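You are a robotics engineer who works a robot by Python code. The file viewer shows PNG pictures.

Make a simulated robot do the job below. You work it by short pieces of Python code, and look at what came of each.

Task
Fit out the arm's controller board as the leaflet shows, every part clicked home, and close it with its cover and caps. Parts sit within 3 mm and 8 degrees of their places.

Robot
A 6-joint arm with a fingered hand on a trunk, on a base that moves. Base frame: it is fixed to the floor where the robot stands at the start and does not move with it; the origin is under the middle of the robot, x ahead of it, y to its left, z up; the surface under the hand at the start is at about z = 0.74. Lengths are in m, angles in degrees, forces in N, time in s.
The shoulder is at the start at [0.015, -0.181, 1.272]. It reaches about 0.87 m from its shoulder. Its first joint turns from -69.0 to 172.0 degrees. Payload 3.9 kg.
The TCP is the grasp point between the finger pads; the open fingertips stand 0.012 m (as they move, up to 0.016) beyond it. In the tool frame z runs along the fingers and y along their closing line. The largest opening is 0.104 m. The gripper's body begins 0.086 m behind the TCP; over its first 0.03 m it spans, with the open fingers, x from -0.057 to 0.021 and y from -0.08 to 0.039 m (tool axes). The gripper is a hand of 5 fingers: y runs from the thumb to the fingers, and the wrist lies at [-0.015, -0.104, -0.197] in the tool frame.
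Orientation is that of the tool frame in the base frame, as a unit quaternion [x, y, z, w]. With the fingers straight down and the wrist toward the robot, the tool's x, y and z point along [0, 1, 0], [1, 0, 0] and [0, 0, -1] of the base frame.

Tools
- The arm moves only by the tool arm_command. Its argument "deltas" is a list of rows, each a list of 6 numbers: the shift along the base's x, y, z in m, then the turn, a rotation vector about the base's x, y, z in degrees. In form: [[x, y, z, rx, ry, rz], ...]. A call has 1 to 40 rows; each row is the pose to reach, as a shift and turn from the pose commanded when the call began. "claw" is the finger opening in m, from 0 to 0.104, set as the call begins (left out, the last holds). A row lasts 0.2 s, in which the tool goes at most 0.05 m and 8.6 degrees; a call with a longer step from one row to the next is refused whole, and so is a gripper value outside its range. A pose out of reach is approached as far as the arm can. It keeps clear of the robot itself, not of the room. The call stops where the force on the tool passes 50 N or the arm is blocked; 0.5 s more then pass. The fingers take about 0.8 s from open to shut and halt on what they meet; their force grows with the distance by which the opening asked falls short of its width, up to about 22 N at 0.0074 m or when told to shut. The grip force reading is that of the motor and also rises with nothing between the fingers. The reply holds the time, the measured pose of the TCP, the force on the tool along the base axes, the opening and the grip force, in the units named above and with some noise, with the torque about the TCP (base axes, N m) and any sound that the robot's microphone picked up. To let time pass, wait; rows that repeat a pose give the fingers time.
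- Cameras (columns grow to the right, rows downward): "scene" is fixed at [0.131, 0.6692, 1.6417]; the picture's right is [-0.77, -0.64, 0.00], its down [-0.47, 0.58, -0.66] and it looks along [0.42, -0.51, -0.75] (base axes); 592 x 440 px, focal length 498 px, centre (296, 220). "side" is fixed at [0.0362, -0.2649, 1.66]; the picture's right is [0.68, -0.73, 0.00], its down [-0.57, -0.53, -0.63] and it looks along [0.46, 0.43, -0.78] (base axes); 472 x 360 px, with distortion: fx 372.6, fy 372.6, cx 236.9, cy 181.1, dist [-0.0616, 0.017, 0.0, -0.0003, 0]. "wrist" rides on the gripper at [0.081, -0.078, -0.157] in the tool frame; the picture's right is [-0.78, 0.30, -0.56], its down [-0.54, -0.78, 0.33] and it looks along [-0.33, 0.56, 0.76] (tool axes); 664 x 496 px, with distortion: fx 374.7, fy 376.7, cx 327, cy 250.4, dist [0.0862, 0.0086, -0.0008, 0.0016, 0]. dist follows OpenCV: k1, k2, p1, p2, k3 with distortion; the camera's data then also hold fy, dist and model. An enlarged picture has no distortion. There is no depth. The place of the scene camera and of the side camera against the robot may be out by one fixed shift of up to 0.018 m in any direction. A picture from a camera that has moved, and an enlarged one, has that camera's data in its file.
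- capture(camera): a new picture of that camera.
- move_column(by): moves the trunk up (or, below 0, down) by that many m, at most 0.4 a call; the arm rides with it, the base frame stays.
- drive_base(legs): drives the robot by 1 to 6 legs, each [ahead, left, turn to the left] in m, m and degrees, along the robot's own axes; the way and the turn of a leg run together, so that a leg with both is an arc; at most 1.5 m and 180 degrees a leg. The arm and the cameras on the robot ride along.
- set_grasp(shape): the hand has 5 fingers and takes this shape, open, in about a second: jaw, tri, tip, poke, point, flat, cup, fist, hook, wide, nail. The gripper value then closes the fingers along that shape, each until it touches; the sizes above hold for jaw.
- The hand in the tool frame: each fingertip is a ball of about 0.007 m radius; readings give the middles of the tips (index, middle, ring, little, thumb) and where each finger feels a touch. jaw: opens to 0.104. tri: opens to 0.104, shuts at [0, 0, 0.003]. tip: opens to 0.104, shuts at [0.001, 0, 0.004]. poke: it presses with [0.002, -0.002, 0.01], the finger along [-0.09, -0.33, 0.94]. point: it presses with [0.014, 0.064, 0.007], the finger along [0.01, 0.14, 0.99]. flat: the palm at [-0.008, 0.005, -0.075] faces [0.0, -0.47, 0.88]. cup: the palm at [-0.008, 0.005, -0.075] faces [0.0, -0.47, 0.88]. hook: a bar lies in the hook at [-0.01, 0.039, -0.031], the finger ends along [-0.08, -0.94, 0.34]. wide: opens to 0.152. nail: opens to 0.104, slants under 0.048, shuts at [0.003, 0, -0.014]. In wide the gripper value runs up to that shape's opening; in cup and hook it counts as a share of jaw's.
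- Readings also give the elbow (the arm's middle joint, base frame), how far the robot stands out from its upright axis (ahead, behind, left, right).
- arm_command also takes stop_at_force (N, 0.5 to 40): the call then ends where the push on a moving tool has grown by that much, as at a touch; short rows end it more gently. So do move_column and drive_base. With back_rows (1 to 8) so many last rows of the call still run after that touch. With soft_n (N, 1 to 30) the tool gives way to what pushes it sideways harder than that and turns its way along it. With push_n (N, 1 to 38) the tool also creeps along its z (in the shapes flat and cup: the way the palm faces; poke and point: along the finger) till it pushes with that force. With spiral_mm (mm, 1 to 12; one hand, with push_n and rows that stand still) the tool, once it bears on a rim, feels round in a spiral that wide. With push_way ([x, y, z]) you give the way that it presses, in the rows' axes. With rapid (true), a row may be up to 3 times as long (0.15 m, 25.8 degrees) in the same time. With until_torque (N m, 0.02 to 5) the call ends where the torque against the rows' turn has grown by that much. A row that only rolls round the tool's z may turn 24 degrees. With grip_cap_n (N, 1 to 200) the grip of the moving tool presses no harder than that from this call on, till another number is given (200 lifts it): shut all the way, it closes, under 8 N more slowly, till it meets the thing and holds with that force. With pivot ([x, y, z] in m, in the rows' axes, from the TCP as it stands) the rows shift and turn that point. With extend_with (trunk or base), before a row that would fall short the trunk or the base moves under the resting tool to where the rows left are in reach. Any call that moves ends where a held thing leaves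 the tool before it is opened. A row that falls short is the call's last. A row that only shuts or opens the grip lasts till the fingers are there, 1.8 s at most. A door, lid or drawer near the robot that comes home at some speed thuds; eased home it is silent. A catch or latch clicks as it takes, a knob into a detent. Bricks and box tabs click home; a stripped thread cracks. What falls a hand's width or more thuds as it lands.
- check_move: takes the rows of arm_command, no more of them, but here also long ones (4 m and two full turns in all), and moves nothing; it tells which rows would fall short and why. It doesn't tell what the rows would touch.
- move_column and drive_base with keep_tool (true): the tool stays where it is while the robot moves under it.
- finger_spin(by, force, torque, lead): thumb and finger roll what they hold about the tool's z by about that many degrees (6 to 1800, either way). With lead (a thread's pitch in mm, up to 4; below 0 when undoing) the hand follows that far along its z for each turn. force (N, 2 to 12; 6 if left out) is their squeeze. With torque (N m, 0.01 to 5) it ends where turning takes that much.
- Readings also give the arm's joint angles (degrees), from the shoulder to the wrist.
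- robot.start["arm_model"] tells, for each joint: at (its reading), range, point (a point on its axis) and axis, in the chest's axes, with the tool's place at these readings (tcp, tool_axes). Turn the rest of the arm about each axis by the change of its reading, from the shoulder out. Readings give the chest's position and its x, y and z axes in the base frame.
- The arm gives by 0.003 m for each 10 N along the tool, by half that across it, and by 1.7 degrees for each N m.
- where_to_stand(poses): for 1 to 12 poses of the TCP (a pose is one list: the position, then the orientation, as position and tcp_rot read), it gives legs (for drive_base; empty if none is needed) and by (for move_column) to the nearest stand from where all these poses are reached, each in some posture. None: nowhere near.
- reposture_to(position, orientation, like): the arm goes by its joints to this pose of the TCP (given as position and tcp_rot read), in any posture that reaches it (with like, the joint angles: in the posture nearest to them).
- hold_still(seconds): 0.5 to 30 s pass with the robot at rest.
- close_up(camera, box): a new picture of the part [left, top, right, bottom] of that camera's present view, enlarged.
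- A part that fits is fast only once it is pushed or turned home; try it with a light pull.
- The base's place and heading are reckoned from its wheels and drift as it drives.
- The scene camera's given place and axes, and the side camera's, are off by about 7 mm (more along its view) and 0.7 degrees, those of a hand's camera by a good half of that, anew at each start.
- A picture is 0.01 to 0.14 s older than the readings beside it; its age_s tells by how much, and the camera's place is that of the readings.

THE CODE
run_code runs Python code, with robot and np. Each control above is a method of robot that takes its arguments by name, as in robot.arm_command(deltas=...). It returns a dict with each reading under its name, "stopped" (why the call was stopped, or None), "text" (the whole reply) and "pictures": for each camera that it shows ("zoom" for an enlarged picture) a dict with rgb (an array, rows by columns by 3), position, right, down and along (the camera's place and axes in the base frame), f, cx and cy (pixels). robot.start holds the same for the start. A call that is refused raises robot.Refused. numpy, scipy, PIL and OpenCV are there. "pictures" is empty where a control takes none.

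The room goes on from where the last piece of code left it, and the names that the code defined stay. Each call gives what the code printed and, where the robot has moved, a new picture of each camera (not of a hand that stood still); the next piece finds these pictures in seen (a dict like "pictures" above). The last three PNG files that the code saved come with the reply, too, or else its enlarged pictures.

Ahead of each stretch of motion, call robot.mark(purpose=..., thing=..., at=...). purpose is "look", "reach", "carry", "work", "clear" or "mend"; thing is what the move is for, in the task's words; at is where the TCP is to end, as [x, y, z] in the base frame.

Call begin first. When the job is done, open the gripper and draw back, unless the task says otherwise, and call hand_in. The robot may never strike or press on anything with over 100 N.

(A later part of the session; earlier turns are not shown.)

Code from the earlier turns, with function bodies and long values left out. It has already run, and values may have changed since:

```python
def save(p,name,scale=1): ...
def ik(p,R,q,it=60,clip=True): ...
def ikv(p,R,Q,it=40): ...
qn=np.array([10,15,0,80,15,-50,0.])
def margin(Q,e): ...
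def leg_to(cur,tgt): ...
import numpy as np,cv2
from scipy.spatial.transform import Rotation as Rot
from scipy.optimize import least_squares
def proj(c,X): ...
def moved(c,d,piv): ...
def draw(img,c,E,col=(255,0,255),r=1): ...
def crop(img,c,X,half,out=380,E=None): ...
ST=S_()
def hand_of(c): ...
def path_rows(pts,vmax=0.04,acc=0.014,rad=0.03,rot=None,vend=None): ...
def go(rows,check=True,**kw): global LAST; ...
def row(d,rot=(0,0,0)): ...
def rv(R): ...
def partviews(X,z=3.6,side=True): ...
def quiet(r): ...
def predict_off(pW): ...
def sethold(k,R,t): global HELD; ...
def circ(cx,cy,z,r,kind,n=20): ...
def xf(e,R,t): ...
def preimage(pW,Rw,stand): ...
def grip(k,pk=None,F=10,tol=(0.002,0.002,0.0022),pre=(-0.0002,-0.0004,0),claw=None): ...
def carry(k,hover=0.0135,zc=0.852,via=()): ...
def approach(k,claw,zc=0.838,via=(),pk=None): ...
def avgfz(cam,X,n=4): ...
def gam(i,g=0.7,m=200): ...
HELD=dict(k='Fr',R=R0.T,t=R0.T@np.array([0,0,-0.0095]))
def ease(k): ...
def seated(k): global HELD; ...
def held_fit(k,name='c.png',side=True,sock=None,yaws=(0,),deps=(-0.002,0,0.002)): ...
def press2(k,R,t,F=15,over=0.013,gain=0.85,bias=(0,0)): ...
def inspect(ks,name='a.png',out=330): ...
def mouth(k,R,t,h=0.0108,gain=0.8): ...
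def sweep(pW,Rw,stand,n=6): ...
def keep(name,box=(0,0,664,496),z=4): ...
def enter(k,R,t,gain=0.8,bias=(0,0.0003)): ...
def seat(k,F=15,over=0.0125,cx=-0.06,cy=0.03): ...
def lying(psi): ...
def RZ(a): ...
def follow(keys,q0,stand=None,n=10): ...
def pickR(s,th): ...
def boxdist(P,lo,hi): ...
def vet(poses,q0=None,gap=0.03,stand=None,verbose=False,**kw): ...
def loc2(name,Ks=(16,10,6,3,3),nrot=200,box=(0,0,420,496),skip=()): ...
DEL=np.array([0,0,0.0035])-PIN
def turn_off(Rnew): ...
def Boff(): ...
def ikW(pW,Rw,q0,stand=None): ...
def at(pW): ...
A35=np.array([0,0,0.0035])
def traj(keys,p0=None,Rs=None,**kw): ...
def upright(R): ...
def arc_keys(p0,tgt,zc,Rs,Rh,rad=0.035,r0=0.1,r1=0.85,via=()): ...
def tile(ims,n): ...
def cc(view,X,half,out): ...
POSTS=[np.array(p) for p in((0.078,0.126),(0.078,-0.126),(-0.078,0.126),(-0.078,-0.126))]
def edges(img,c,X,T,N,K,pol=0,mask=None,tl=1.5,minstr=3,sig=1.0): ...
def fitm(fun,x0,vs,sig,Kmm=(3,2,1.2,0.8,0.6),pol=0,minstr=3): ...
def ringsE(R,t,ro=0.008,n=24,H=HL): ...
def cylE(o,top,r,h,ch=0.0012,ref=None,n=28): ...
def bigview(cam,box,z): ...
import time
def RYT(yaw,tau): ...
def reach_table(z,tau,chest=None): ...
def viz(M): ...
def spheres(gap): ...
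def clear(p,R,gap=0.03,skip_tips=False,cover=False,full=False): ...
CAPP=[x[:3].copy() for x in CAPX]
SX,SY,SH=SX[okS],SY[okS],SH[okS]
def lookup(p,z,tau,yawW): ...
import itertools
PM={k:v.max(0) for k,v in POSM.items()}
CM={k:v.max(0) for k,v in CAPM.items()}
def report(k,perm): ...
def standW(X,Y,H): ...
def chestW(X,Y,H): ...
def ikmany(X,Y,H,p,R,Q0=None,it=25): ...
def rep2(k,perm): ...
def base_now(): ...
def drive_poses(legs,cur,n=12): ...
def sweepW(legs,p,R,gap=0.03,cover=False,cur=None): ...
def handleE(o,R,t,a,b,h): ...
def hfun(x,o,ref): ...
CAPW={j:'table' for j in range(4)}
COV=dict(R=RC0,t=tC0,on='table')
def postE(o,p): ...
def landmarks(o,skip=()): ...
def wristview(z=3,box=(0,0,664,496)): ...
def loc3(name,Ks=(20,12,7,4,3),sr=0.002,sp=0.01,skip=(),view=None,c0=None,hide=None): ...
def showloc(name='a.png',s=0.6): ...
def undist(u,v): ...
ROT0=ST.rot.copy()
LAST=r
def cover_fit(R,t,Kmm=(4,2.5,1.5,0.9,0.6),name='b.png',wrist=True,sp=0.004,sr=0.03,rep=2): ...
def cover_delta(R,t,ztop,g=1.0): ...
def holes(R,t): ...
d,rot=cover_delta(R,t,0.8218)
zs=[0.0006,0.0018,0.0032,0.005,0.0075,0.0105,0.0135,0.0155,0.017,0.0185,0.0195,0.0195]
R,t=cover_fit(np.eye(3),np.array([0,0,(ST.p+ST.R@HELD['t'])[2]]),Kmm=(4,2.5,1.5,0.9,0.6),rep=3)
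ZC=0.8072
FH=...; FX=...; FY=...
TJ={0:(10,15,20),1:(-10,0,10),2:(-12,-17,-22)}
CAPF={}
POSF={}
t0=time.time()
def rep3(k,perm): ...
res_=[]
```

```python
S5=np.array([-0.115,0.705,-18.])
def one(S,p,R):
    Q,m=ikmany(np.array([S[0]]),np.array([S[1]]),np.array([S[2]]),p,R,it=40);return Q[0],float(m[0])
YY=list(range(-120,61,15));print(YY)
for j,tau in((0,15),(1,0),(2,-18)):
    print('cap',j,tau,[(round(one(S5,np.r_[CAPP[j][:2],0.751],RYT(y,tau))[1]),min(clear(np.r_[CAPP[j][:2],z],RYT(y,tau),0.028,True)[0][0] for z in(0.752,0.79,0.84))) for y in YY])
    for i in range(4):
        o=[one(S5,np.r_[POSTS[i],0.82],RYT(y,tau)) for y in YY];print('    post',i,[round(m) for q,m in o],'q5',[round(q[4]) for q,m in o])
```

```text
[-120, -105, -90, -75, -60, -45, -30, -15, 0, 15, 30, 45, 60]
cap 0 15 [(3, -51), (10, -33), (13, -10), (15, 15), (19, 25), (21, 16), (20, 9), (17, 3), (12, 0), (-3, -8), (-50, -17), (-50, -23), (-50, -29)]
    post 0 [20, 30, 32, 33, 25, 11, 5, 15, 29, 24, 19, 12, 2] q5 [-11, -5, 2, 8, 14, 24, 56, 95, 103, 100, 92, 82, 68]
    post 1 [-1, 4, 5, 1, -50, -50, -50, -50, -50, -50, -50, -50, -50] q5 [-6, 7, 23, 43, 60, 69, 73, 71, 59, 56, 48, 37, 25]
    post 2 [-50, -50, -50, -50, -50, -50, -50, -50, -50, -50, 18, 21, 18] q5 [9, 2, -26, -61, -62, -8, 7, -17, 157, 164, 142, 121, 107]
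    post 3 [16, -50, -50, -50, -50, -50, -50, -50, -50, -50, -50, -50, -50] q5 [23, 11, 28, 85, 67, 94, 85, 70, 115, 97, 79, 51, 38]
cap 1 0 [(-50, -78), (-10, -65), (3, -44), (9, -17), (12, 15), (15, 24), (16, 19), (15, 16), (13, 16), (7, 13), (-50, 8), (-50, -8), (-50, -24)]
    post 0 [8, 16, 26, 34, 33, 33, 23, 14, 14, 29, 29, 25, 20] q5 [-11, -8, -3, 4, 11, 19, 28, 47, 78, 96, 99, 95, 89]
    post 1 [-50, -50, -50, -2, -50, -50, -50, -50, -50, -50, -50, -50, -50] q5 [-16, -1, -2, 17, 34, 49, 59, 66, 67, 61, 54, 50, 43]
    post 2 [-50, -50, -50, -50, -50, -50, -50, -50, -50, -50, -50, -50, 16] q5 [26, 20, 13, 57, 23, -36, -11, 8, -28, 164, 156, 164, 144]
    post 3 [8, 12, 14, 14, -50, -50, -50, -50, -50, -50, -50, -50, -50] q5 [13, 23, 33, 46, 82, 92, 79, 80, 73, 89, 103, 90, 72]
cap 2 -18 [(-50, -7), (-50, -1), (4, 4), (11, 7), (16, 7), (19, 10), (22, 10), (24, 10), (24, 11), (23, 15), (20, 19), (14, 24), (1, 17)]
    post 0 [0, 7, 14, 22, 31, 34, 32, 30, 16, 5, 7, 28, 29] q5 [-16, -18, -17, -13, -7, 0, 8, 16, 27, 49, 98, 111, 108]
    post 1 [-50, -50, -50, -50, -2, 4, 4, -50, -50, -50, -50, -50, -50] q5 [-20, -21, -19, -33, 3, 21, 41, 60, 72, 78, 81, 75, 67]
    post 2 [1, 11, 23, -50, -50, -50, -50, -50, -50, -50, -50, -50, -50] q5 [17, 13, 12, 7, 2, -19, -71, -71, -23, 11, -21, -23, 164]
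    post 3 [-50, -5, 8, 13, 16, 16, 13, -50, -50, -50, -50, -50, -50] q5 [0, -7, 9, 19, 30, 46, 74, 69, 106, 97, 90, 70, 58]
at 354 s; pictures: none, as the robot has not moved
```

```python
def many(S,items):
    n=len(items);c,Rc=chestW(np.full(n,S[0]),np.full(n,S[1]),np.full(n,S[2]))
    P=np.array([Rc[0].T@(np.array(p)-R@A35-c[0]) for p,R in items]);RR=np.array([Rc[0].T@R for p,R in items])
    Q0=np.tile(qn,(n,1));Q0[:,6]=[np.clip(-(np.degrees(np.arctan2(R[1,1],R[0,1]))-S[2])+10,-150,150) for p,R in items]
    Q,e=ikv(P,RR,Q0,it=40);return Q,np.where(Q[:,5]<0,margin(Q,e),-50)
YY=list(range(-120,46,15));print(YY)
for S in([-0.04,0.70,-25.],[0.0,0.70,-25.],[-0.04,0.70,-32.],[0.02,0.70,-33.]):
    print(S)
    for j,tau in((0,18),(1,0),(1,-12),(2,-20)):
        print('  cap',j,tau,many(S,[(np.r_[CAPP[j][:2],0.751],RYT(y,tau)) for y in YY])[1].round().astype(int).tolist())
        for i in range(4):
            m=many(S,[(np.r_[POSTS[i],0.81],RYT(y,tau)) for y in YY])[1];print('       post',i,[int(round(x)) if x>0 else '.' for x in m])
```

```text
[-120, -105, -90, -75, -60, -45, -30, -15, 0, 15, 30, 45]
[-0.04, 0.7, -25.0]
  cap 0 18 [0, -1, 1, 5, 10, 18, 26, 23, 19, 11, -50, -50]
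       post 0 [27, 31, 30, 28, 15, 4, 4, 23, 28, 23, 19, 7]
       post 1 [7, 9, 9, 4, '.', '.', '.', '.', '.', '.', '.', '.']
       post 2 ['.', '.', '.', '.', '.', '.', '.', '.', '.', 16, 20, 20]
       post 3 [16, 16, 14, 6, '.', '.', '.', '.', '.', '.', '.', '.']
  cap 1 0 [1, 8, 13, 17, 19, 22, 23, 22, 20, 16, 10, -50]
       post 0 [12, 20, 30, 31, 30, 31, 19, 11, 15, 31, 30, 27]
       post 1 ['.', '.', 2, 4, 3, '.', '.', '.', '.', '.', '.', '.']
       post 2 ['.', '.', '.', '.', '.', '.', '.', '.', '.', '.', '.', '.']
       post 3 [8, 12, 14, 13, 11, '.', '.', '.', '.', '.', '.', '.']
  cap 1 -12 [-50, -5, 5, 11, 15, 17, 20, 23, 23, 22, 19, 14]
       post 0 [5, 12, 21, 30, 32, 30, 30, 20, 10, 8, 24, 31]
       post 1 ['.', '.', '.', 1, 5, 6, 2, '.', '.', '.', '.', '.']
       post 2 [13, 21, '.', '.', '.', '.', '.', '.', '.', '.', '.', '.']
       post 3 ['.', 5, 11, 14, 15, 13, 8, '.', '.', '.', '.', '.']
  cap 2 -20 [-9, 5, 12, 17, 21, 24, 26, 28, 28, 27, 25, 20]
       post 0 [2, 9, 17, 25, 35, 31, 30, 27, 13, 2, 6, 27]
       post 1 ['.', '.', '.', '.', 5, 8, 9, 5, '.', '.', '.', '.']
       post 2 [4, 14, 24, '.', '.', '.', '.', '.', '.', '.', '.', '.']
       post 3 ['.', '.', 8, 13, 15, 16, 15, 8, '.', '.', '.', '.']
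[0.0, 0.7, -25.0]
  cap 0 18 [-3, -2, 0, 5, 11, 19, 28, 27, 23, 18, 10, -50]
       post 0 [29, 28, 20, '.', '.', '.', '.', 14, 28, 24, 20, 9]
       post 1 [11, 12, 11, 7, '.', '.', '.', '.', '.', '.', '.', '.']
       post 2 ['.', '.', '.', '.', '.', '.', '.', '.', '.', 4, 19, 19]
       post 3 ['.', '.', 10, '.', '.', '.', '.', '.', '.', '.', '.', '.']
  cap 1 0 [10, 15, 15, 16, 19, 24, 27, 26, 25, 22, 17, 10]
       post 0 [12, 22, 29, 28, 21, '.', '.', '.', '.', 18, 30, 28]
       post 1 ['.', 3, 7, 8, 7, '.', '.', '.', '.', '.', '.', '.']
       post 2 ['.', '.', '.', '.', '.', '.', '.', '.', '.', '.', '.', '.']
       post 3 [10, 13, 14, '.', '.', '.', '.', '.', '.', '.', '.', '.']
  cap 1 -12 [-1, 7, 13, 15, 15, 17, 21, 26, 28, 26, 24, 20]
       post 0 [4, 12, 21, 31, 28, 26, 14, '.', '.', '.', 12, 31]
       post 1 ['.', '.', '.', 6, 9, 9, 6, '.', '.', '.', '.', '.']
       post 2 ['.', '.', '.', '.', '.', '.', '.', '.', '.', '.', '.', '.']
       post 3 ['.', 8, 12, 14, 15, 13, '.', '.', '.', '.', '.', '.']
  cap 2 -20 [5, 12, 17, 21, 25, 27, 29, 31, 31, 30, 27, 23]
       post 0 [0, 8, 17, 26, 30, 28, 24, 10, '.', '.', '.', 13]
       post 1 ['.', '.', '.', 4, 9, 12, 12, 8, '.', '.', '.', '.']
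       post 2 [13, 4, '.', '.', '.', '.', '.', '.', '.', '.', '.', '.']
       post 3 ['.', 1, 10, 14, 16, 12, 12, '.', '.', '.', '.', '.']
[-0.04, 0.7, -32.0]
  cap 0 18 [-6, -7, -6, -3, 2, 9, 17, 19, 14, 3, -50, -50]
       post 0 [29, 35, 33, 33, 31, 27, 31, 31, 26, 21, 12, 2]
       post 1 ['.', 3, 2, '.', '.', '.', '.', '.', '.', '.', '.', '.']
       post 2 [20, '.', '.', '.', '.', '.', '.', '.', 25, 23, 20, 7]
       post 3 [13, 13, 11, 1, '.', '.', '.', '.', '.', '.', '.', '.']
  cap 1 0 [-50, 2, 8, 10, 11, 15, 19, 18, 16, 11, 0, -50]
       post 0 [15, 23, 31, 35, 34, 33, 35, 37, 35, 32, 28, 20]
       post 1 ['.', '.', '.', '.', '.', '.', '.', '.', '.', '.', '.', '.']
       post 2 [20, 26, 14, '.', '.', '.', '.', '.', '.', '.', 28, 27]
       post 3 [2, 7, 10, 10, 6, '.', '.', '.', '.', '.', '.', '.']
  cap 1 -12 [-50, -50, -3, 6, 9, 9, 12, 16, 20, 18, 14, 8]
       post 0 [9, 16, 24, 31, 37, 34, 32, 33, 35, 37, 34, 30]
       post 1 ['.', '.', '.', '.', '.', '.', '.', '.', '.', '.', '.', '.']
       post 2 [9, 19, 28, 23, '.', '.', '.', '.', '.', '.', '.', 17]
       post 3 ['.', '.', 6, 10, 11, 10, 3, '.', '.', '.', '.', '.']
  cap 2 -20 [-50, -3, 7, 13, 17, 21, 24, 25, 26, 24, 21, 16]
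       post 0 [6, 14, 21, 26, 30, 35, 33, 31, 32, 30, 36, 33]
       post 1 ['.', '.', '.', '.', '.', 1, 2, '.', '.', '.', '.', '.']
       post 2 [4, 13, 23, 28, 23, '.', '.', '.', '.', '.', '.', '.']
       post 3 ['.', '.', 2, 9, 12, 13, 12, 4, '.', '.', '.', '.']
[0.02, 0.7, -33.0]
  cap 0 18 [-11, -11, -9, -4, 2, 11, 19, 26, 21, 15, 5, -50]
       post 0 [31, 30, 30, 29, 16, 10, 17, 31, 27, 22, 13, 2]
       post 1 [7, 8, 7, '.', '.', '.', '.', '.', '.', '.', '.', '.']
       post 2 ['.', '.', '.', '.', '.', '.', '.', '.', 15, 20, 19, 10]
       post 3 [14, 13, 10, '.', '.', '.', '.', '.', '.', '.', '.', '.']
  cap 1 0 [8, 8, 7, 8, 10, 15, 21, 25, 23, 19, 14, 5]
       post 0 [15, 24, 32, 30, 30, 30, 23, 20, 28, 33, 29, 24]
       post 1 ['.', '.', 2, 3, '.', '.', '.', '.', '.', '.', '.', '.']
       post 2 [15, '.', '.', '.', '.', '.', '.', '.', '.', '.', '.', 25]
       post 3 [5, 9, 10, 10, 4, '.', '.', '.', '.', '.', '.', '.']
  cap 1 -12 [-6, 4, 8, 7, 6, 8, 12, 17, 24, 25, 22, 17]
       post 0 [8, 16, 24, 33, 31, 29, 29, 23, 17, 22, 34, 31]
       post 1 ['.', '.', '.', 1, 5, 4, '.', '.', '.', '.', '.', '.']
       post 2 [16, 25, '.', '.', '.', '.', '.', '.', '.', '.', '.', '.']
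       post 3 ['.', 2, 8, 11, 11, 9, '.', '.', '.', '.', '.', '.']
  cap 2 -20 [2, 9, 15, 19, 22, 25, 28, 30, 30, 28, 25, 20]
       post 0 [5, 12, 21, 29, 33, 30, 29, 26, 16, 10, 21, 33]
       post 1 ['.', '.', '.', '.', 5, 8, 8, 0, '.', '.', '.', '.']
       post 2 [8, 18, 27, 9, '.', '.', '.', '.', '.', '.', '.', '.']
       post 3 ['.', '.', 5, 10, 13, 13, 11, '.', '.', '.', '.', '.']
at 354 s; pictures: none, as the robot has not moved
```

```python
def ikS(S,p,R,q0):
    c,Rc=chestW(np.array([S[0]]),np.array([S[1]]),np.array([S[2]]));return ik(Rc[0].T@(np.array(p)-R@A35-c[0]),Rc[0].T@R,q0)
def vetS(S,poses,q0,gap=0.028):
    q=np.array(q0,float);ms=[];cs=[];dq=0
    for p,R in poses:
        q1,e=ikS(S,p,R,q);dq=max(dq,np.abs(q1-q).max());q=q1;ms.append(int(margin(q,np.array(e))));cs.append(clear(p,R,gap,True,cover=True)[0])
    return q,f"n {len(poses)} m {min(ms)} dq {round(dq)} q {q[[0,1,3,4,5,6]].round().astype(int).tolist()} cl {min(cs)}"
def cycle_test(S,plan):
    prev=None;q=None
    for j,tau,y0,i,y1 in plan:
        Pk=np.r_[CAPP[j][:2],0.752];Rk=RYT(y0,tau);Pp=np.r_[POSTS[i],0.816];Rp=RYT(y1,tau)
        if prev is None: q=one(S,Pk,Rk)[0];s0=''
        else: q,s0=vetS(S,traj(arc_keys(prev[0],Pk,0.855,prev[1],Rk,r0=0.08,r1=0.72),*prev)[1],q)
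        q,s1=vetS(S,traj(arc_keys(Pk,Pp,0.85,Rk,Rp,r0=0.25,r1=0.92),Pk,Rk)[1],q);prev=(Pp,Rp)
        print('  cap',j,'reach:',s0,'\n        carry:',s1)
for S,plan in(([-0.02,0.70,-23.],[(0,17,-50,0,-90),(1,0,-35,3,-90),(2,-20,0,1,-40)]),
              ([-0.06,0.70,-25.],[(0,17,-50,0,-75),(1,0,-35,3,-85),(2,-20,10,2,-90)]),
              ([-0.08,0.70,-25.],[(0,17,-50,3,-100),(1,0,-35,0,-45),(2,-20,10,2,-90)]),
              ([-0.08,0.70,-22.],[(0,17,-50,0,-70),(1,-12,-35,2,-100),(2,-20,10,3,-45)])):
    print(S);cycle_test(S,plan)
for i in(1,2,3):
    m=np.minimum(CM[3,0],PM[i,0]);good=np.where(m>=min(m.max()-2,14))[0];k=good[np.argmax(SY[good]+m[good]*0.005)];print('cap3 post',i,end=' ');report(k,[(3,i)]);report(m.argmax(),[(3,i)])
```

```text
[-0.02, 0.7, -23.0]
  cap 0 reach:  
        carry: n 14 m -50 dq 25 q [-66, 93, 111, -8, -49, 166] cl (20, 'parts', 0)
  cap 1 reach: n 14 m -50 dq 18 q [-66, 147, 84, -20, -27, 172] cl (20, 'wall', 2) 
        carry: n 19 m -50 dq 30 q [-66, 100, 58, 6, -2, 158] cl (6, 'stand', 22)
  cap 2 reach: n 19 m -50 dq 44 q [-1, 44, 71, -118, 34, 127] cl (14, 'leaflet', 13) 
        carry: n 13 m 2 dq 11 q [20, 56, 32, -119, 33, 140] cl (10, 'leaflet', 0)
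[-0.06, 0.7, -25.0]
  cap 0 reach:  
        carry: n 14 m 14 dq 12 q [-28, 50, 109, 8, -49, 89] cl (20, 'wall', 2)
  cap 1 reach: n 13 m 20 dq 18 q [23, 7, 68, 1, -53, 9] cl (20, 'wall', 2) 
        carry: n 19 m 14 dq 7 q [2, 57, 56, 34, -44, 45] cl (6, 'stand', 22)
  cap 2 reach: n 20 m 14 dq 11 q [8, 29, 81, 42, -50, -51] cl (16, 'leaflet', 13) 
        carry: n 19 m 19 dq 15 q [-31, 51, 113, 4, -89, 83] cl (16, 'leaflet', 13)
[-0.08, 0.7, -25.0]
  cap 0 reach:  
        carry: n 21 m 14 dq 8 q [-3, 57, 59, 34, -36, 72] cl (16, 'parts', 5)
  cap 1 reach: n 20 m 16 dq 10 q [26, 6, 63, 0, -51, 9] cl (6, 'stand', 23) 
        carry: n 13 m 18 dq 9 q [-18, 47, 107, 20, -54, 42] cl (20, 'wall', 2)
  cap 2 reach: n 13 m 24 dq 13 q [12, 26, 78, 40, -51, -52] cl (16, 'leaflet', 13) 
        carry: n 19 m 15 dq 14 q [-24, 44, 111, 0, -92, 76] cl (16, 'leaflet', 13)
[-0.08, 0.7, -22.0]
  cap 0 reach:  
        carry: n 14 m 17 dq 14 q [-31, 55, 108, 9, -44, 92] cl (20, 'wall', 2)
  cap 1 reach: n 13 m 16 dq 22 q [25, 5, 62, -16, -52, 15] cl (14, 'wall', 3) 
        carry: n 17 m -50 dq 24 q [-59, 89, 118, 25, -73, 135] cl (14, 'wall', 3)
  cap 2 reach: n 21 m -50 dq 30 q [-66, 137, 71, -76, -28, 172] cl (16, 'leaflet', 13) 
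        carry: n 16 m -50 dq 77 q [-66, 112, 50, -90, -3, 172] cl (16, 'leaflet', 13)
cap3 post 1 (-480, -100, 30) cover [(-50, (30, 90)), (-50, (30, -90)), (-50, (15, 90)), (-50, (15, -90))]
    cap 3 post 1 [(0, 15, 0, 36, 60)]
(-480, -440, 60) cover [(-50, (30, 90)), (-50, (30, -90)), (-50, (15, 90)), (-50, (15, -90))]
    cap 3 post 1 [(0, 26, 15, 29, 60), (15, 13, 60, 30, 30), (30, 10, -30, 31, 30)]
cap3 post 2 (-520, -160, 45) cover [(-50, (30, 90)), (-50, (30, -90)), (-50, (15, 90)), (-50, (15, -90))]
    cap 3 post 2 [(0, 16, 0, 12, 120)]
(-540, -220, 45) cover [(-50, (30, 90)), (-50, (30, -90)), (-50, (15, 90)), (-50, (15, -90))]
    cap 3 post 2 [(0, 14, 0, 14, 120), (15, 15, -30, 15, 90)]
cap3 post 3 (-480, -100, 30) cover [(-50, (30, 90)), (-50, (30, -90)), (-50, (15, 90)), (-50, (15, -90))]
    cap 3 post 3 [(0, 15, 0, 18, 105)]
(-500, -420, 60) cover [(-50, (30, 90)), (-50, (30, -90)), (-50, (15, 90)), (-50, (15, -90))]
    cap 3 post 3 [(0, 24, 15, 26, 105), (15, 15, 45, 29, 90)]
at 354 s; pictures: none, as the robot has not moved
```

```python
S5=np.array([-0.075,0.702,-25.])
leg=leg_to(base_now(),S5);print(leg)
pl=ST.p+[0,0,0.062]
pw,Rw=sweepW([leg],pl,ST.R,gap=0.1,cover=True)
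Pk=np.r_[CAPP[1][:2],0.79];Rk=RYT(-35,0)
print(vetS(S5,traj([(0.45,[0.13,0.13,0.87],RYT(-28,0)),(0.85,Pk+[-0.008,0,0.03],Rk),(1,Pk,Rk)],pw,Rw)[1],LAST['joint angles'])[1])
robot.mark(purpose='clear',thing='cover',at=at(pl))
go([row([0,0,0])]*2+path_rows([[0,0,0.062]],vmax=0.025,acc=0.008),claw=0.038)
ST.p=pl
robot.mark(purpose='reach',thing='cap',at=at(np.r_[CAPP[1][:2],0.752]))
r=robot.set_grasp(shape='tip');LAST=r;quiet(r)
r=robot.drive_base(legs=[leg]);LAST=r;quiet(r);print(r['robot x, y, heading'],base_now())
```

```text
[0.2437745898317072, 0.08918030496890113, -20.86]
[-332.  677.   -4.] table 352 hand [  1.  -2. 881.] 1 (59, 'cover', 5)
[-301.  685.   -7.] table 344 hand [  2.  -9. 881.] -1 (59, 'cover', 5)
[-269.  692.   -9.] table 337 hand [  1. -15. 881.] -4 (59, 'cover', 5)
[-237.  697.  -12.] table 332 hand [  1. -21. 881.] -6 (59, 'cover', 5)
[-205.  701.  -15.] table 329 hand [  0. -27. 881.] -9 (59, 'cover', 5)
[-172.  704.  -17.] table 328 hand [ -1. -34. 881.] -12 (60, 'cover', 5)
[-140.  705.  -20.] table 328 hand [ -2. -40. 881.] -14 (60, 'cover', 5)
[-107.  704.  -22.] table 327 hand [ -4. -46. 881.] -17 (61, 'cover', 5)
[-75. 702. -25.] table 325 hand [ -5. -52. 881.] -20 (62, 'cover', 5)
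n 15 m -50 dq 57 q [-66, 147, 84, 164, 26, 0] cl (20, 'wall', 2)
t 357.1 F [-0.8, -0.3, -0.8] gap 0.0379 grip 0.2 q [-7.7, 74.5, 0.0, 71.3, 99.4, -43.0, -35.7]
t 358.0 F [-0.5, 1.1, 0.5] gap 0.0987 grip 0.0 q [-7.6, 74.5, 0.0, 71.2, 99.4, -43.1, -35.8]
t 360.6 F [0.6, -0.5, 0.9] gap 0.0988 grip 0.1 q [-7.7, 74.5, 0.0, 71.3, 99.3, -43.0, -35.7]
[0.511, 0.9567, -29.6] [ -0.0711   0.7005 -24.64  ]
at 361 s; pictures: scene, wrist, side
```

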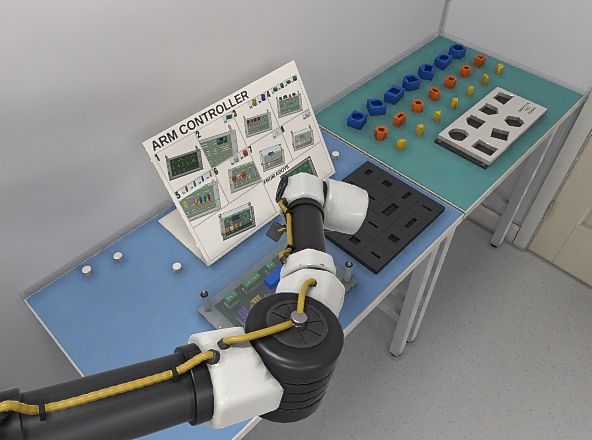

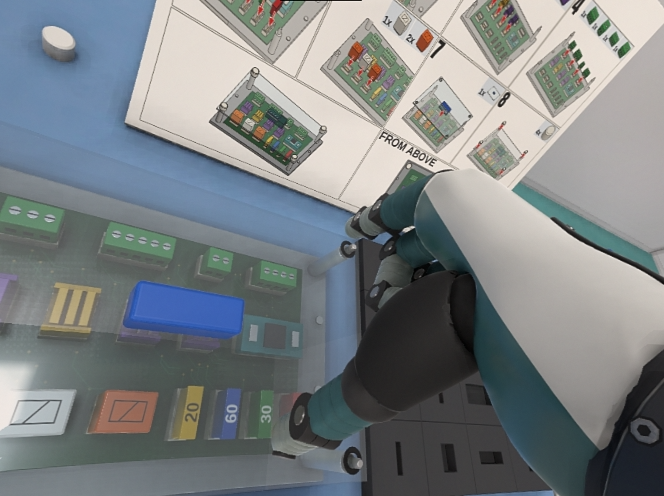

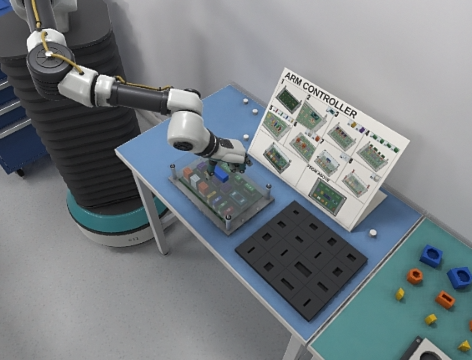

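```python
view=wristview();img,cn=view
c=(cn[0]+ST.off+(Rw-ST.R)@DEL,ROT0@cn[1])+cn[2:];piv=hand_of(c)[0]
X=np.array([CAPP[2],np.r_[POSTS[1],0.816],np.r_[POSTS[3],0.816]]);U=np.array([undist(*a) for a in((60,38),(352,248),(357,461))])
s=least_squares(lambda d:np.r_[(proj(moved(c,d,piv),X)-U).ravel(),d[2]/0.001,d[3:5]/0.0005,d[5]/0.005],np.zeros(6),x_scale=1e-3);print(s.x,s.fun.round(1))
RT0=Rw;loc3('S5',Ks=(14,9,6,4,3),sr=(0.002,0.002,0.02),view=view,c0=moved(c,s.x,piv));showloc()
ROT0=ST.rot.copy();ST.dyaw=-0.3-(rv(ST.rot)[2]-0.11);SB=base_now();print(SB)
qc=np.array(LAST['joint angles']);print(ikS(SB,ST.p,ST.R,qc))
for yaw in(-75,-60,-45,-30,15,30,45):
  for via in([0.13,0.10,0.87],[0.10,0.06,0.86]):
    for tau in(0,-12):
        print(yaw,via,tau,vetS(SB,traj([(0.42,via,RYT(yaw,tau)),(0.85,Pk+[-0.012,0.0,0.035],Rk),(1,Pk,Rk)])[1],qc)[1])
```

```text
[-0.0054 -0.003   0.0024 -0.0003  0.0001 -0.0047] [ 0.1  1.4  1.4 -4.2 -0.9  2.   2.4 -0.6  0.1 -0.9]
loc S5: pinch [ -4.88 -55.53 879.38] tilt [-0.18 -0.06 -0.02] boff [-1.5  5.2  0.3] rot [-0.08  0.16 -0.35] n 1219 inl 1009 med 0.46
[ -0.0747   0.6989 -25.06  ]
(array([ -6.5586,  73.3941,   0.    ,  70.0262,  98.7689, -43.8364, -36.565 ]), np.float64(5.650895585911939e-06))
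-75 [0.13, 0.1, 0.87] 0 n 18 m -50 dq 31 q [25, 7, 72, 1, -59, 9] cl (20, 'wall', 2)
-75 [0.13, 0.1, 0.87] -12 n 18 m -50 dq 34 q [25, 7, 72, 1, -59, 9] cl (20, 'wall', 2)
-75 [0.1, 0.06, 0.86] 0 n 18 m -50 dq 36 q [25, 7, 72, 1, -59, 9] cl (20, 'wall', 2)
-75 [0.1, 0.06, 0.86] -12 n 19 m 12 dq 29 q [25, 7, 72, 1, -59, 9] cl (20, 'wall', 2)
-60 [0.13, 0.1, 0.87] 0 n 16 m -50 dq 32 q [25, 7, 72, 1, -59, 9] cl (20, 'wall', 2)
-60 [0.13, 0.1, 0.87] -12 n 16 m -50 dq 38 q [25, 7, 72, 1, -59, 9] cl (20, 'wall', 2)
-60 [0.1, 0.06, 0.86] 0 n 17 m -50 dq 37 q [25, 7, 72, 1, -59, 9] cl (20, 'wall', 2)
-60 [0.1, 0.06, 0.86] -12 n 17 m 9 dq 31 q [25, 7, 72, 1, -59, 9] cl (20, 'wall', 2)
-45 [0.13, 0.1, 0.87] 0 n 15 m -50 dq 37 q [25, 7, 72, 1, -59, 9] cl (20, 'wall', 2)
-45 [0.13, 0.1, 0.87] -12 n 15 m -50 dq 42 q [25, 7, 72, 1, -59, 9] cl (20, 'wall', 2)
-45 [0.1, 0.06, 0.86] 0 n 15 m 5 dq 36 q [25, 7, 72, 1, -59, 9] cl (20, 'wall', 2)
-45 [0.1, 0.06, 0.86] -12 n 16 m -50 dq 40 q [25, 7, 72, 1, -59, 9] cl (20, 'wall', 2)
-30 [0.13, 0.1, 0.87] 0 n 15 m -50 dq 26 q [25, 7, 72, 1, -59, 9] cl (20, 'wall', 2)
-30 [0.13, 0.1, 0.87] -12 n 15 m -50 dq 28 q [25, 7, 72, 1, -59, 9] cl (20, 'wall', 2)
-30 [0.1, 0.06, 0.86] 0 n 15 m 15 dq 18 q [25, 7, 72, 1, -59, 9] cl (20, 'wall', 2)
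-30 [0.1, 0.06, 0.86] -12 n 15 m 8 dq 35 q [25, 7, 72, 1, -59, 9] cl (20, 'wall', 2)
15 [0.13, 0.1, 0.87] 0 n 17 m 21 dq 12 q [25, 7, 72, 1, -59, 9] cl (20, 'wall', 2)
15 [0.13, 0.1, 0.87] -12 n 17 m 21 dq 12 q [25, 7, 72, 1, -59, 9] cl (20, 'wall', 2)
15 [0.1, 0.06, 0.86] 0 n 17 m 20 dq 13 q [25, 7, 72, 1, -59, 9] cl (20, 'wall', 2)
15 [0.1, 0.06, 0.86] -12 n 17 m 21 dq 13 q [25, 7, 72, 1, -59, 9] cl (20, 'wall', 2)
30 [0.13, 0.1, 0.87] 0 n 20 m 20 dq 10 q [25, 7, 72, 1, -59, 9] cl (20, 'wall', 2)
30 [0.13, 0.1, 0.87] -12 n 20 m 21 dq 11 q [25, 7, 72, 1, -59, 9] cl (20, 'wall', 2)
30 [0.1, 0.06, 0.86] 0 n 20 m 16 dq 12 q [25, 7, 72, 1, -59, 9] cl (20, 'wall', 2)
30 [0.1, 0.06, 0.86] -12 n 20 m 20 dq 12 q [25, 7, 72, 1, -59, 9] cl (20, 'wall', 2)
45 [0.13, 0.1, 0.87] 0 n 23 m 17 dq 10 q [25, 7, 72, 1, -59, 9] cl (20, 'wall', 2)
45 [0.13, 0.1, 0.87] -12 n 24 m 21 dq 10 q [25, 7, 72, 1, -59, 9] cl (20, 'wall', 2)
45 [0.1, 0.06, 0.86] 0 n 23 m 11 dq 12 q [25, 7, 72, 1, -59, 9] cl (20, 'wall', 2)
45 [0.1, 0.06, 0.86] -12 n 24 m 18 dq 11 q [25, 7, 72, 1, -59, 9] cl (20, 'wall', 2)
at 361 s; pictures: a.png
```

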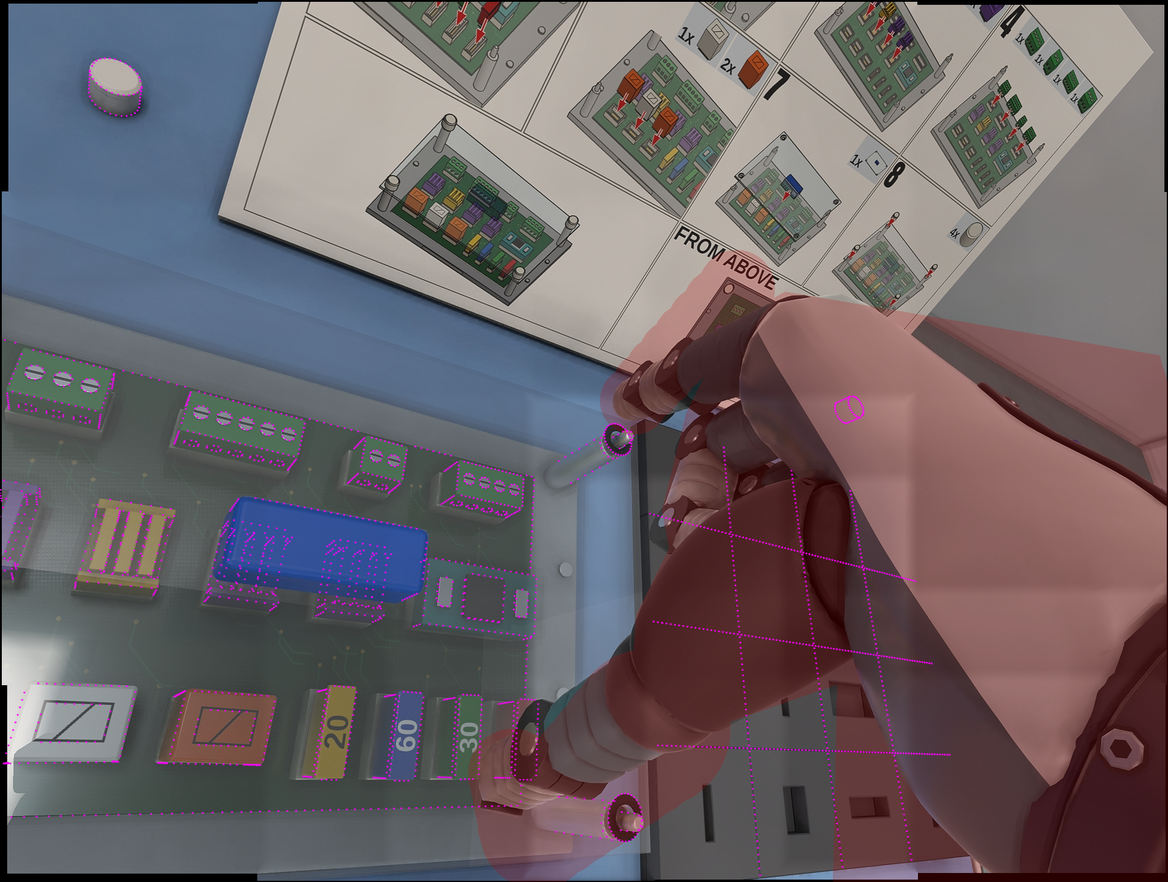

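```python
j=1;Rk=RYT(-33,0);Pk=np.r_[CAPP[j][:2],0.7415+0.0105];Ph=Pk+[-0.002,0,0.03]
rows,poses=traj([(0.42,[0.13,0.10,0.865],RYT(5,0)),(0.85,Ph+[-0.012,0.0,0.04],Rk),(1,Ph,Rk)],vmax=0.036,acc=0.011)
print(vetS(SB,poses,qc)[1])
robot.mark(purpose='reach',thing='cap',at=at(Pk))
r=go(rows+rows[-1:]*2,claw=0.029)
predict_off(Ph);turn_off(Rk);RT0=Rk
loc3('over cap',Ks=(24,14,9,6,4,3),sr=0.0012);showloc();print('err',((ST.p-Pk)*1000).round(1),LAST['fingertips'])
```

```text
n 16 m 21 dq 13 q [24, 7, 71, 3, -58, 7] cl (22, 'wall', 2)
t 365.0 F [-0.05, -0.13, -0.26] gap 0.0291 grip 0.0 q [24.4, 7.3, 0.0, 72.0, 2.7, -58.4, 6.5]
loc over cap: pinch [322.43 179.62 782.25] tilt [-0.17 -0.11 -0.13] boff [-1.8  4.3  0.8] rot [-0.08  0.16 -0.35] n 112 inl 94 med 0.38
err [-3.4 -0.7 30.2] [[0.0001, 0.0207, 0.0033], [-0.0087, -0.0019, -0.0471], [-0.0251, -0.0072, -0.055], [-0.0351, -0.0077, -0.0612], [0.0003, -0.022, 0.0034]]
at 365 s; pictures: scene, wrist, side, a.png
```

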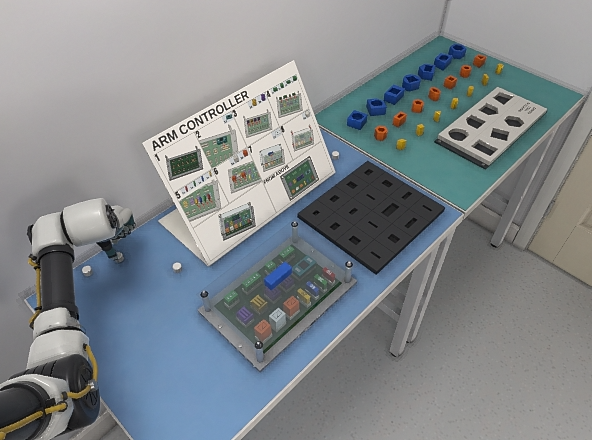

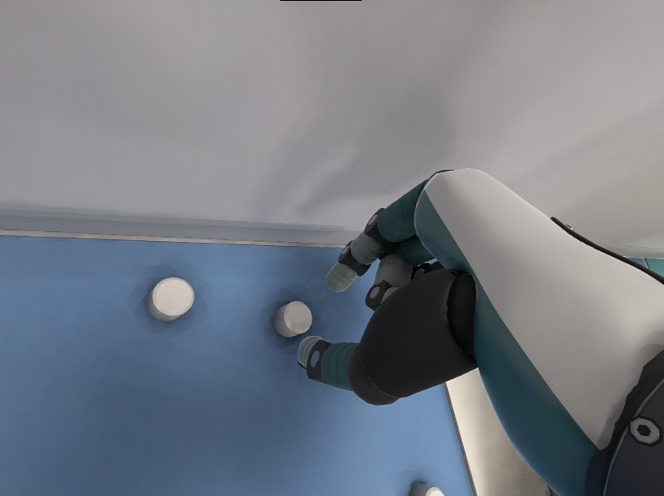

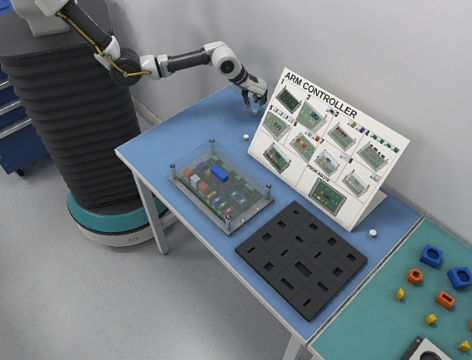

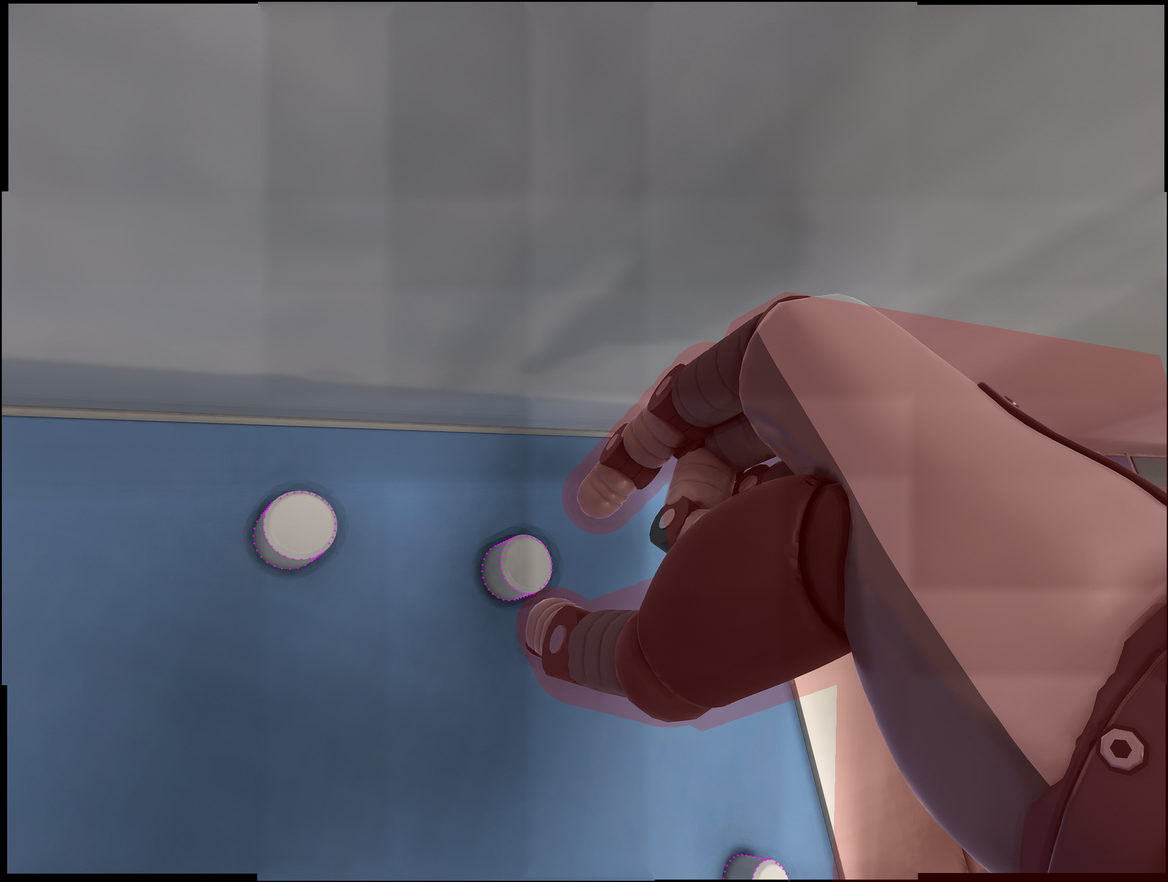

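```python
def capE(o,R,t,ref=None):
    "t: centre of the cap's underside"
    Rr,tr=(R,t) if ref is None else ref
    return xf(cylE(Rr.T@(o-tr),np.array([0,0,0.0141]),0.00945,0.0141,n=40),R,t)
def cap_fit(R,t,name='b.png',Kmm=(2.0,1.3,0.9,0.6),sp=0.0015,sr=0.05,pin=None,cams=(0,1,2)):
    X=t+R@[0,0,0.007];vs=partviews(X,z=5);ft=np.array(LAST['fingertips']);vs2=[]
    for n_,(i,c,m) in enumerate(vs):
        if n_ not in cams: continue
        m=m.astype(np.uint8)
        for a in(0,4):
            Y=ST.p+ST.R@(ft[a]-A35)
            if np.linalg.norm(Y-c[0])<np.linalg.norm(X-c[0])+0.004:
                for s in np.linspace(0,1,5):
                    Z=Y+ST.R@np.array([0.002,0.012*np.sign(ft[a][1]),-0.02])*s;u,v=proj(c,Z);cv2.circle(m,(int(u),int(v)),int(0.0082*c[2]/((Z-c[0])@c[1][:,2])),1,-1)
        vs2.append((i,c,m>0))
    def ps(x): Rd=Rot.from_rotvec([x[3],x[4],0]).as_matrix();return Rd@R,X+x[:3]+Rd@(t-X)
    x,info=fitm(lambda x,o,ref:capE(o,*ps(x),ref=ps(ref)),np.zeros(5),vs2,[sp]*3+[sr]*2,Kmm=Kmm,minstr=2)
    R1,t1=ps(x);ims=[]
    for i,c,m in vs2:
        i=gam(i,0.85,235);i[m]=(i[m]*0.85+[30,0,0]).astype(np.uint8);o,c2=crop(i,c,t1+[0,0,0.003],0.024,500,capE(c[0],R1,t1))
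        if pin is not None:o=draw(o,c2,np.vstack([circ(*pin,0.8162,0.0017,1,10),circ(*pin,ZC,0.0079,1,24)]),(0,255,255))
        ims.append(o)
    save(np.hstack(ims),name);print('cap',(t1*1000).round(2),'axis',np.degrees(R1[:2,2]).round(1),'moved',(x[:3]*1000).round(2),info);return R1,t1
def cap_down(j,Rk,h=0.0100,F=10,tol=0.0009):
    Pk=np.r_[CAPP[j][:2],0.7415+h];d=Pk-ST.p+[0,0,0.0003];rot=np.degrees(Rot.from_matrix(Rk@ST.R.T).as_rotvec())
    rows=path_rows([[d[0],d[1],d[2]*0.4],d],vmax=0.009,acc=0.004,rot=rot)
    r=go(rows+rows[-1:]*2)
    loc3('at cap',Ks=(12,7,4,3),sr=0.0012);e=ST.p-Pk;et=ST.R.T@e;print('err',(e*1000).round(1),'tool',(et*1000).round(1))
    if abs(r['force'][2])>4: print('TOUCH');return None
    if abs(et[0])>tol or abs(et[1])>0.002 or e[2]>0.0012:
        r=go([row(-e*0.8)]*3,stop_at_force=4);loc3('at cap',Ks=(8,5,3,3),sr=0.0012);e=ST.p-Pk;et=ST.R.T@e;print('err',(e*1000).round(1),'tool',(et*1000).round(1))
        if abs(et[0])>0.0015 or e[2]>0.0016: return None
    r=go([row([0,0,0])]*2,claw=0.0,grip_cap_n=F);CAPW[j]='hand'
    pp,RR=ST.p.copy(),ST.R.copy()
    R,t=cap_fit(np.eye(3),np.r_[CAPP[j][:2],0.7415],sr=0.03);sethold('cap',R,t);print('in hand',(HELD['t']*1000).round(2),LAST['fingertips'])
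    return R,t
out=cap_down(1,Rk)
```

```text
t 366.6 F [-0.17, 0.18, 0.12] gap 0.0291 grip 0.1 q [25.5, 6.5, 0.0, 64.8, 2.3, -52.8, 6.3]
loc at cap: pinch [325.14 181.55 751.41] tilt [ 0.24  0.43 -0.19] boff [-0.9  6.1 -0.4] rot [-0.08  0.16 -0.35] n 87 inl 71 med 0.28
err [-0.6  1.2 -0.1] tool [ 0.6 -1.2  0.1]
t 368.0 F [0.26, 0.14, 0.19] gap 0.0144 grip 10.2 q [25.5, 6.5, 0.0, 64.7, 2.3, -52.7, 6.3] touch [(0, [-0.0001, 0.0097, 0.004]), (4, [0.0002, -0.0092, 0.0024])]
cap [325.06 180.45 741.49] axis [-0.4 -1.4] moved [-0.78 -0.08 -0.02] [(35, 29), (30, 27), (35, 31)]
in hand [-0.96  0.62  9.92] [[0.0004, 0.0142, 0.0039], [-0.0088, -0.0031, -0.0519], [-0.0248, -0.0069, -0.0606], [-0.0353, -0.0073, -0.0657], [0.0003, -0.0144, 0.0035]]
at 368 s; pictures: scene, wrist, side, b.png
```

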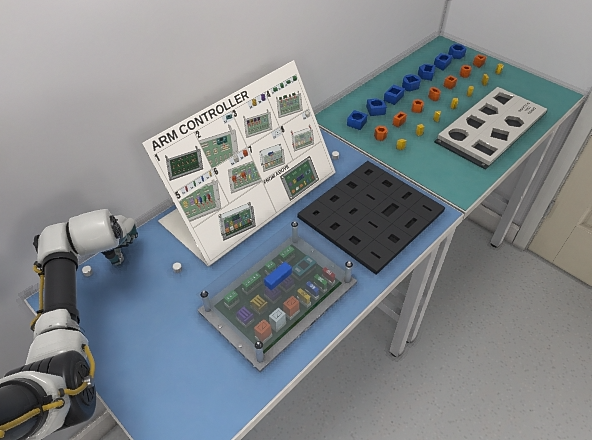

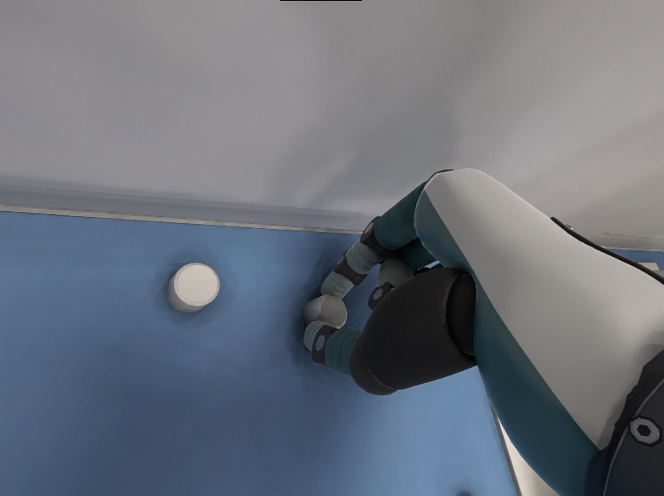

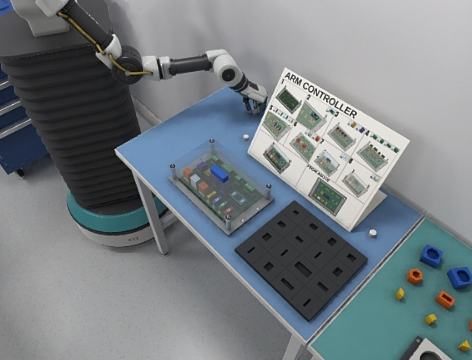

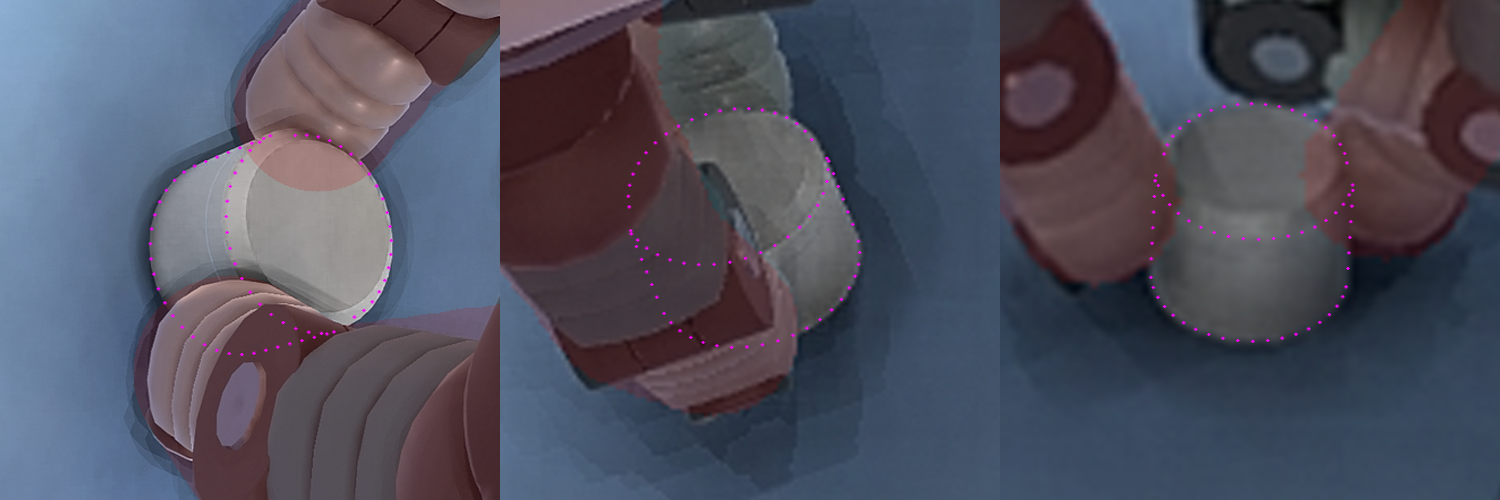

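```python
def cap_carry(j,i,yaw,tau,via=(),zc=0.846,r0=0.25,hover=0.007,S=None):
    global RT0
    Rh=RYT(yaw,tau);Rh=upright(Rh@HELD['R'])@Rh if np.degrees(np.arccos((Rh@HELD['R'])[2,2]))>2.5 else Rh
    tgt=np.r_[POSTS[i],0.8162+hover]-Rh@HELD['t'];p0=ST.p
    rows,poses=traj(arc_keys(p0,tgt,zc,ST.R,Rh,rad=0.03,r0=r0,r1=0.92,via=via),vmax=0.028,acc=0.005,wmax=6)
    q,s=vetS(base_now(),poses,LAST['joint angles']);print(s)
    if ' m -' in s: raise RuntimeError('reach')
    robot.mark(purpose='carry',thing='cap',at=at(np.r_[POSTS[i],ZC]-Rh@HELD['t']))
    r=go(rows+rows[-1:]*3)
    if r['stopped']: return None
    predict_off(tgt);turn_off(Rh);RT0=Rh
    loc3('cap over',Ks=(20,12,7,4,3),hide=None);showloc()
    R,t=cap_fit(ST.R@HELD['R'],ST.p+ST.R@HELD['t'],pin=POSTS[i],Kmm=(2.5,1.6,1.0,0.6));sethold('cap',R,t)
    print('to pin',((t-np.r_[POSTS[i],0.8162])*1000).round(2));return R,t
out=cap_carry(1,0,-50,0)
```

```text
n 18 m 18 dq 6 q [-19, 49, 111, 18, -57, 50] cl (20, 'wall', 2)
t 373.0 F [0.12, 0.16, -0.03] gap 0.0129 grip 9.8 q [-18.8, 48.5, 0.0, 111.4, 17.4, -57.6, 49.7] touch [(0, [0.0009, 0.0098, 0.0044]), (4, [0.0002, -0.0086, 0.0034])]
loc cap over: pinch [ 79.82 128.17 833.32] tilt [-0.06 -0.39  0.28] boff [-0.1  5.7 -0. ] rot [-0.08  0.18 -0.39] n 343 inl 262 med 0.34
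cap [ 78.96 126.85 823.07] axis [-0.2  0.1] moved [-0.43 -0.1  -0.33] [(34, 19), (24, 22), (24, 21)]
to pin [0.96 0.85 6.87]
at 373 s; pictures: scene, wrist, side, a.png, b.png
```

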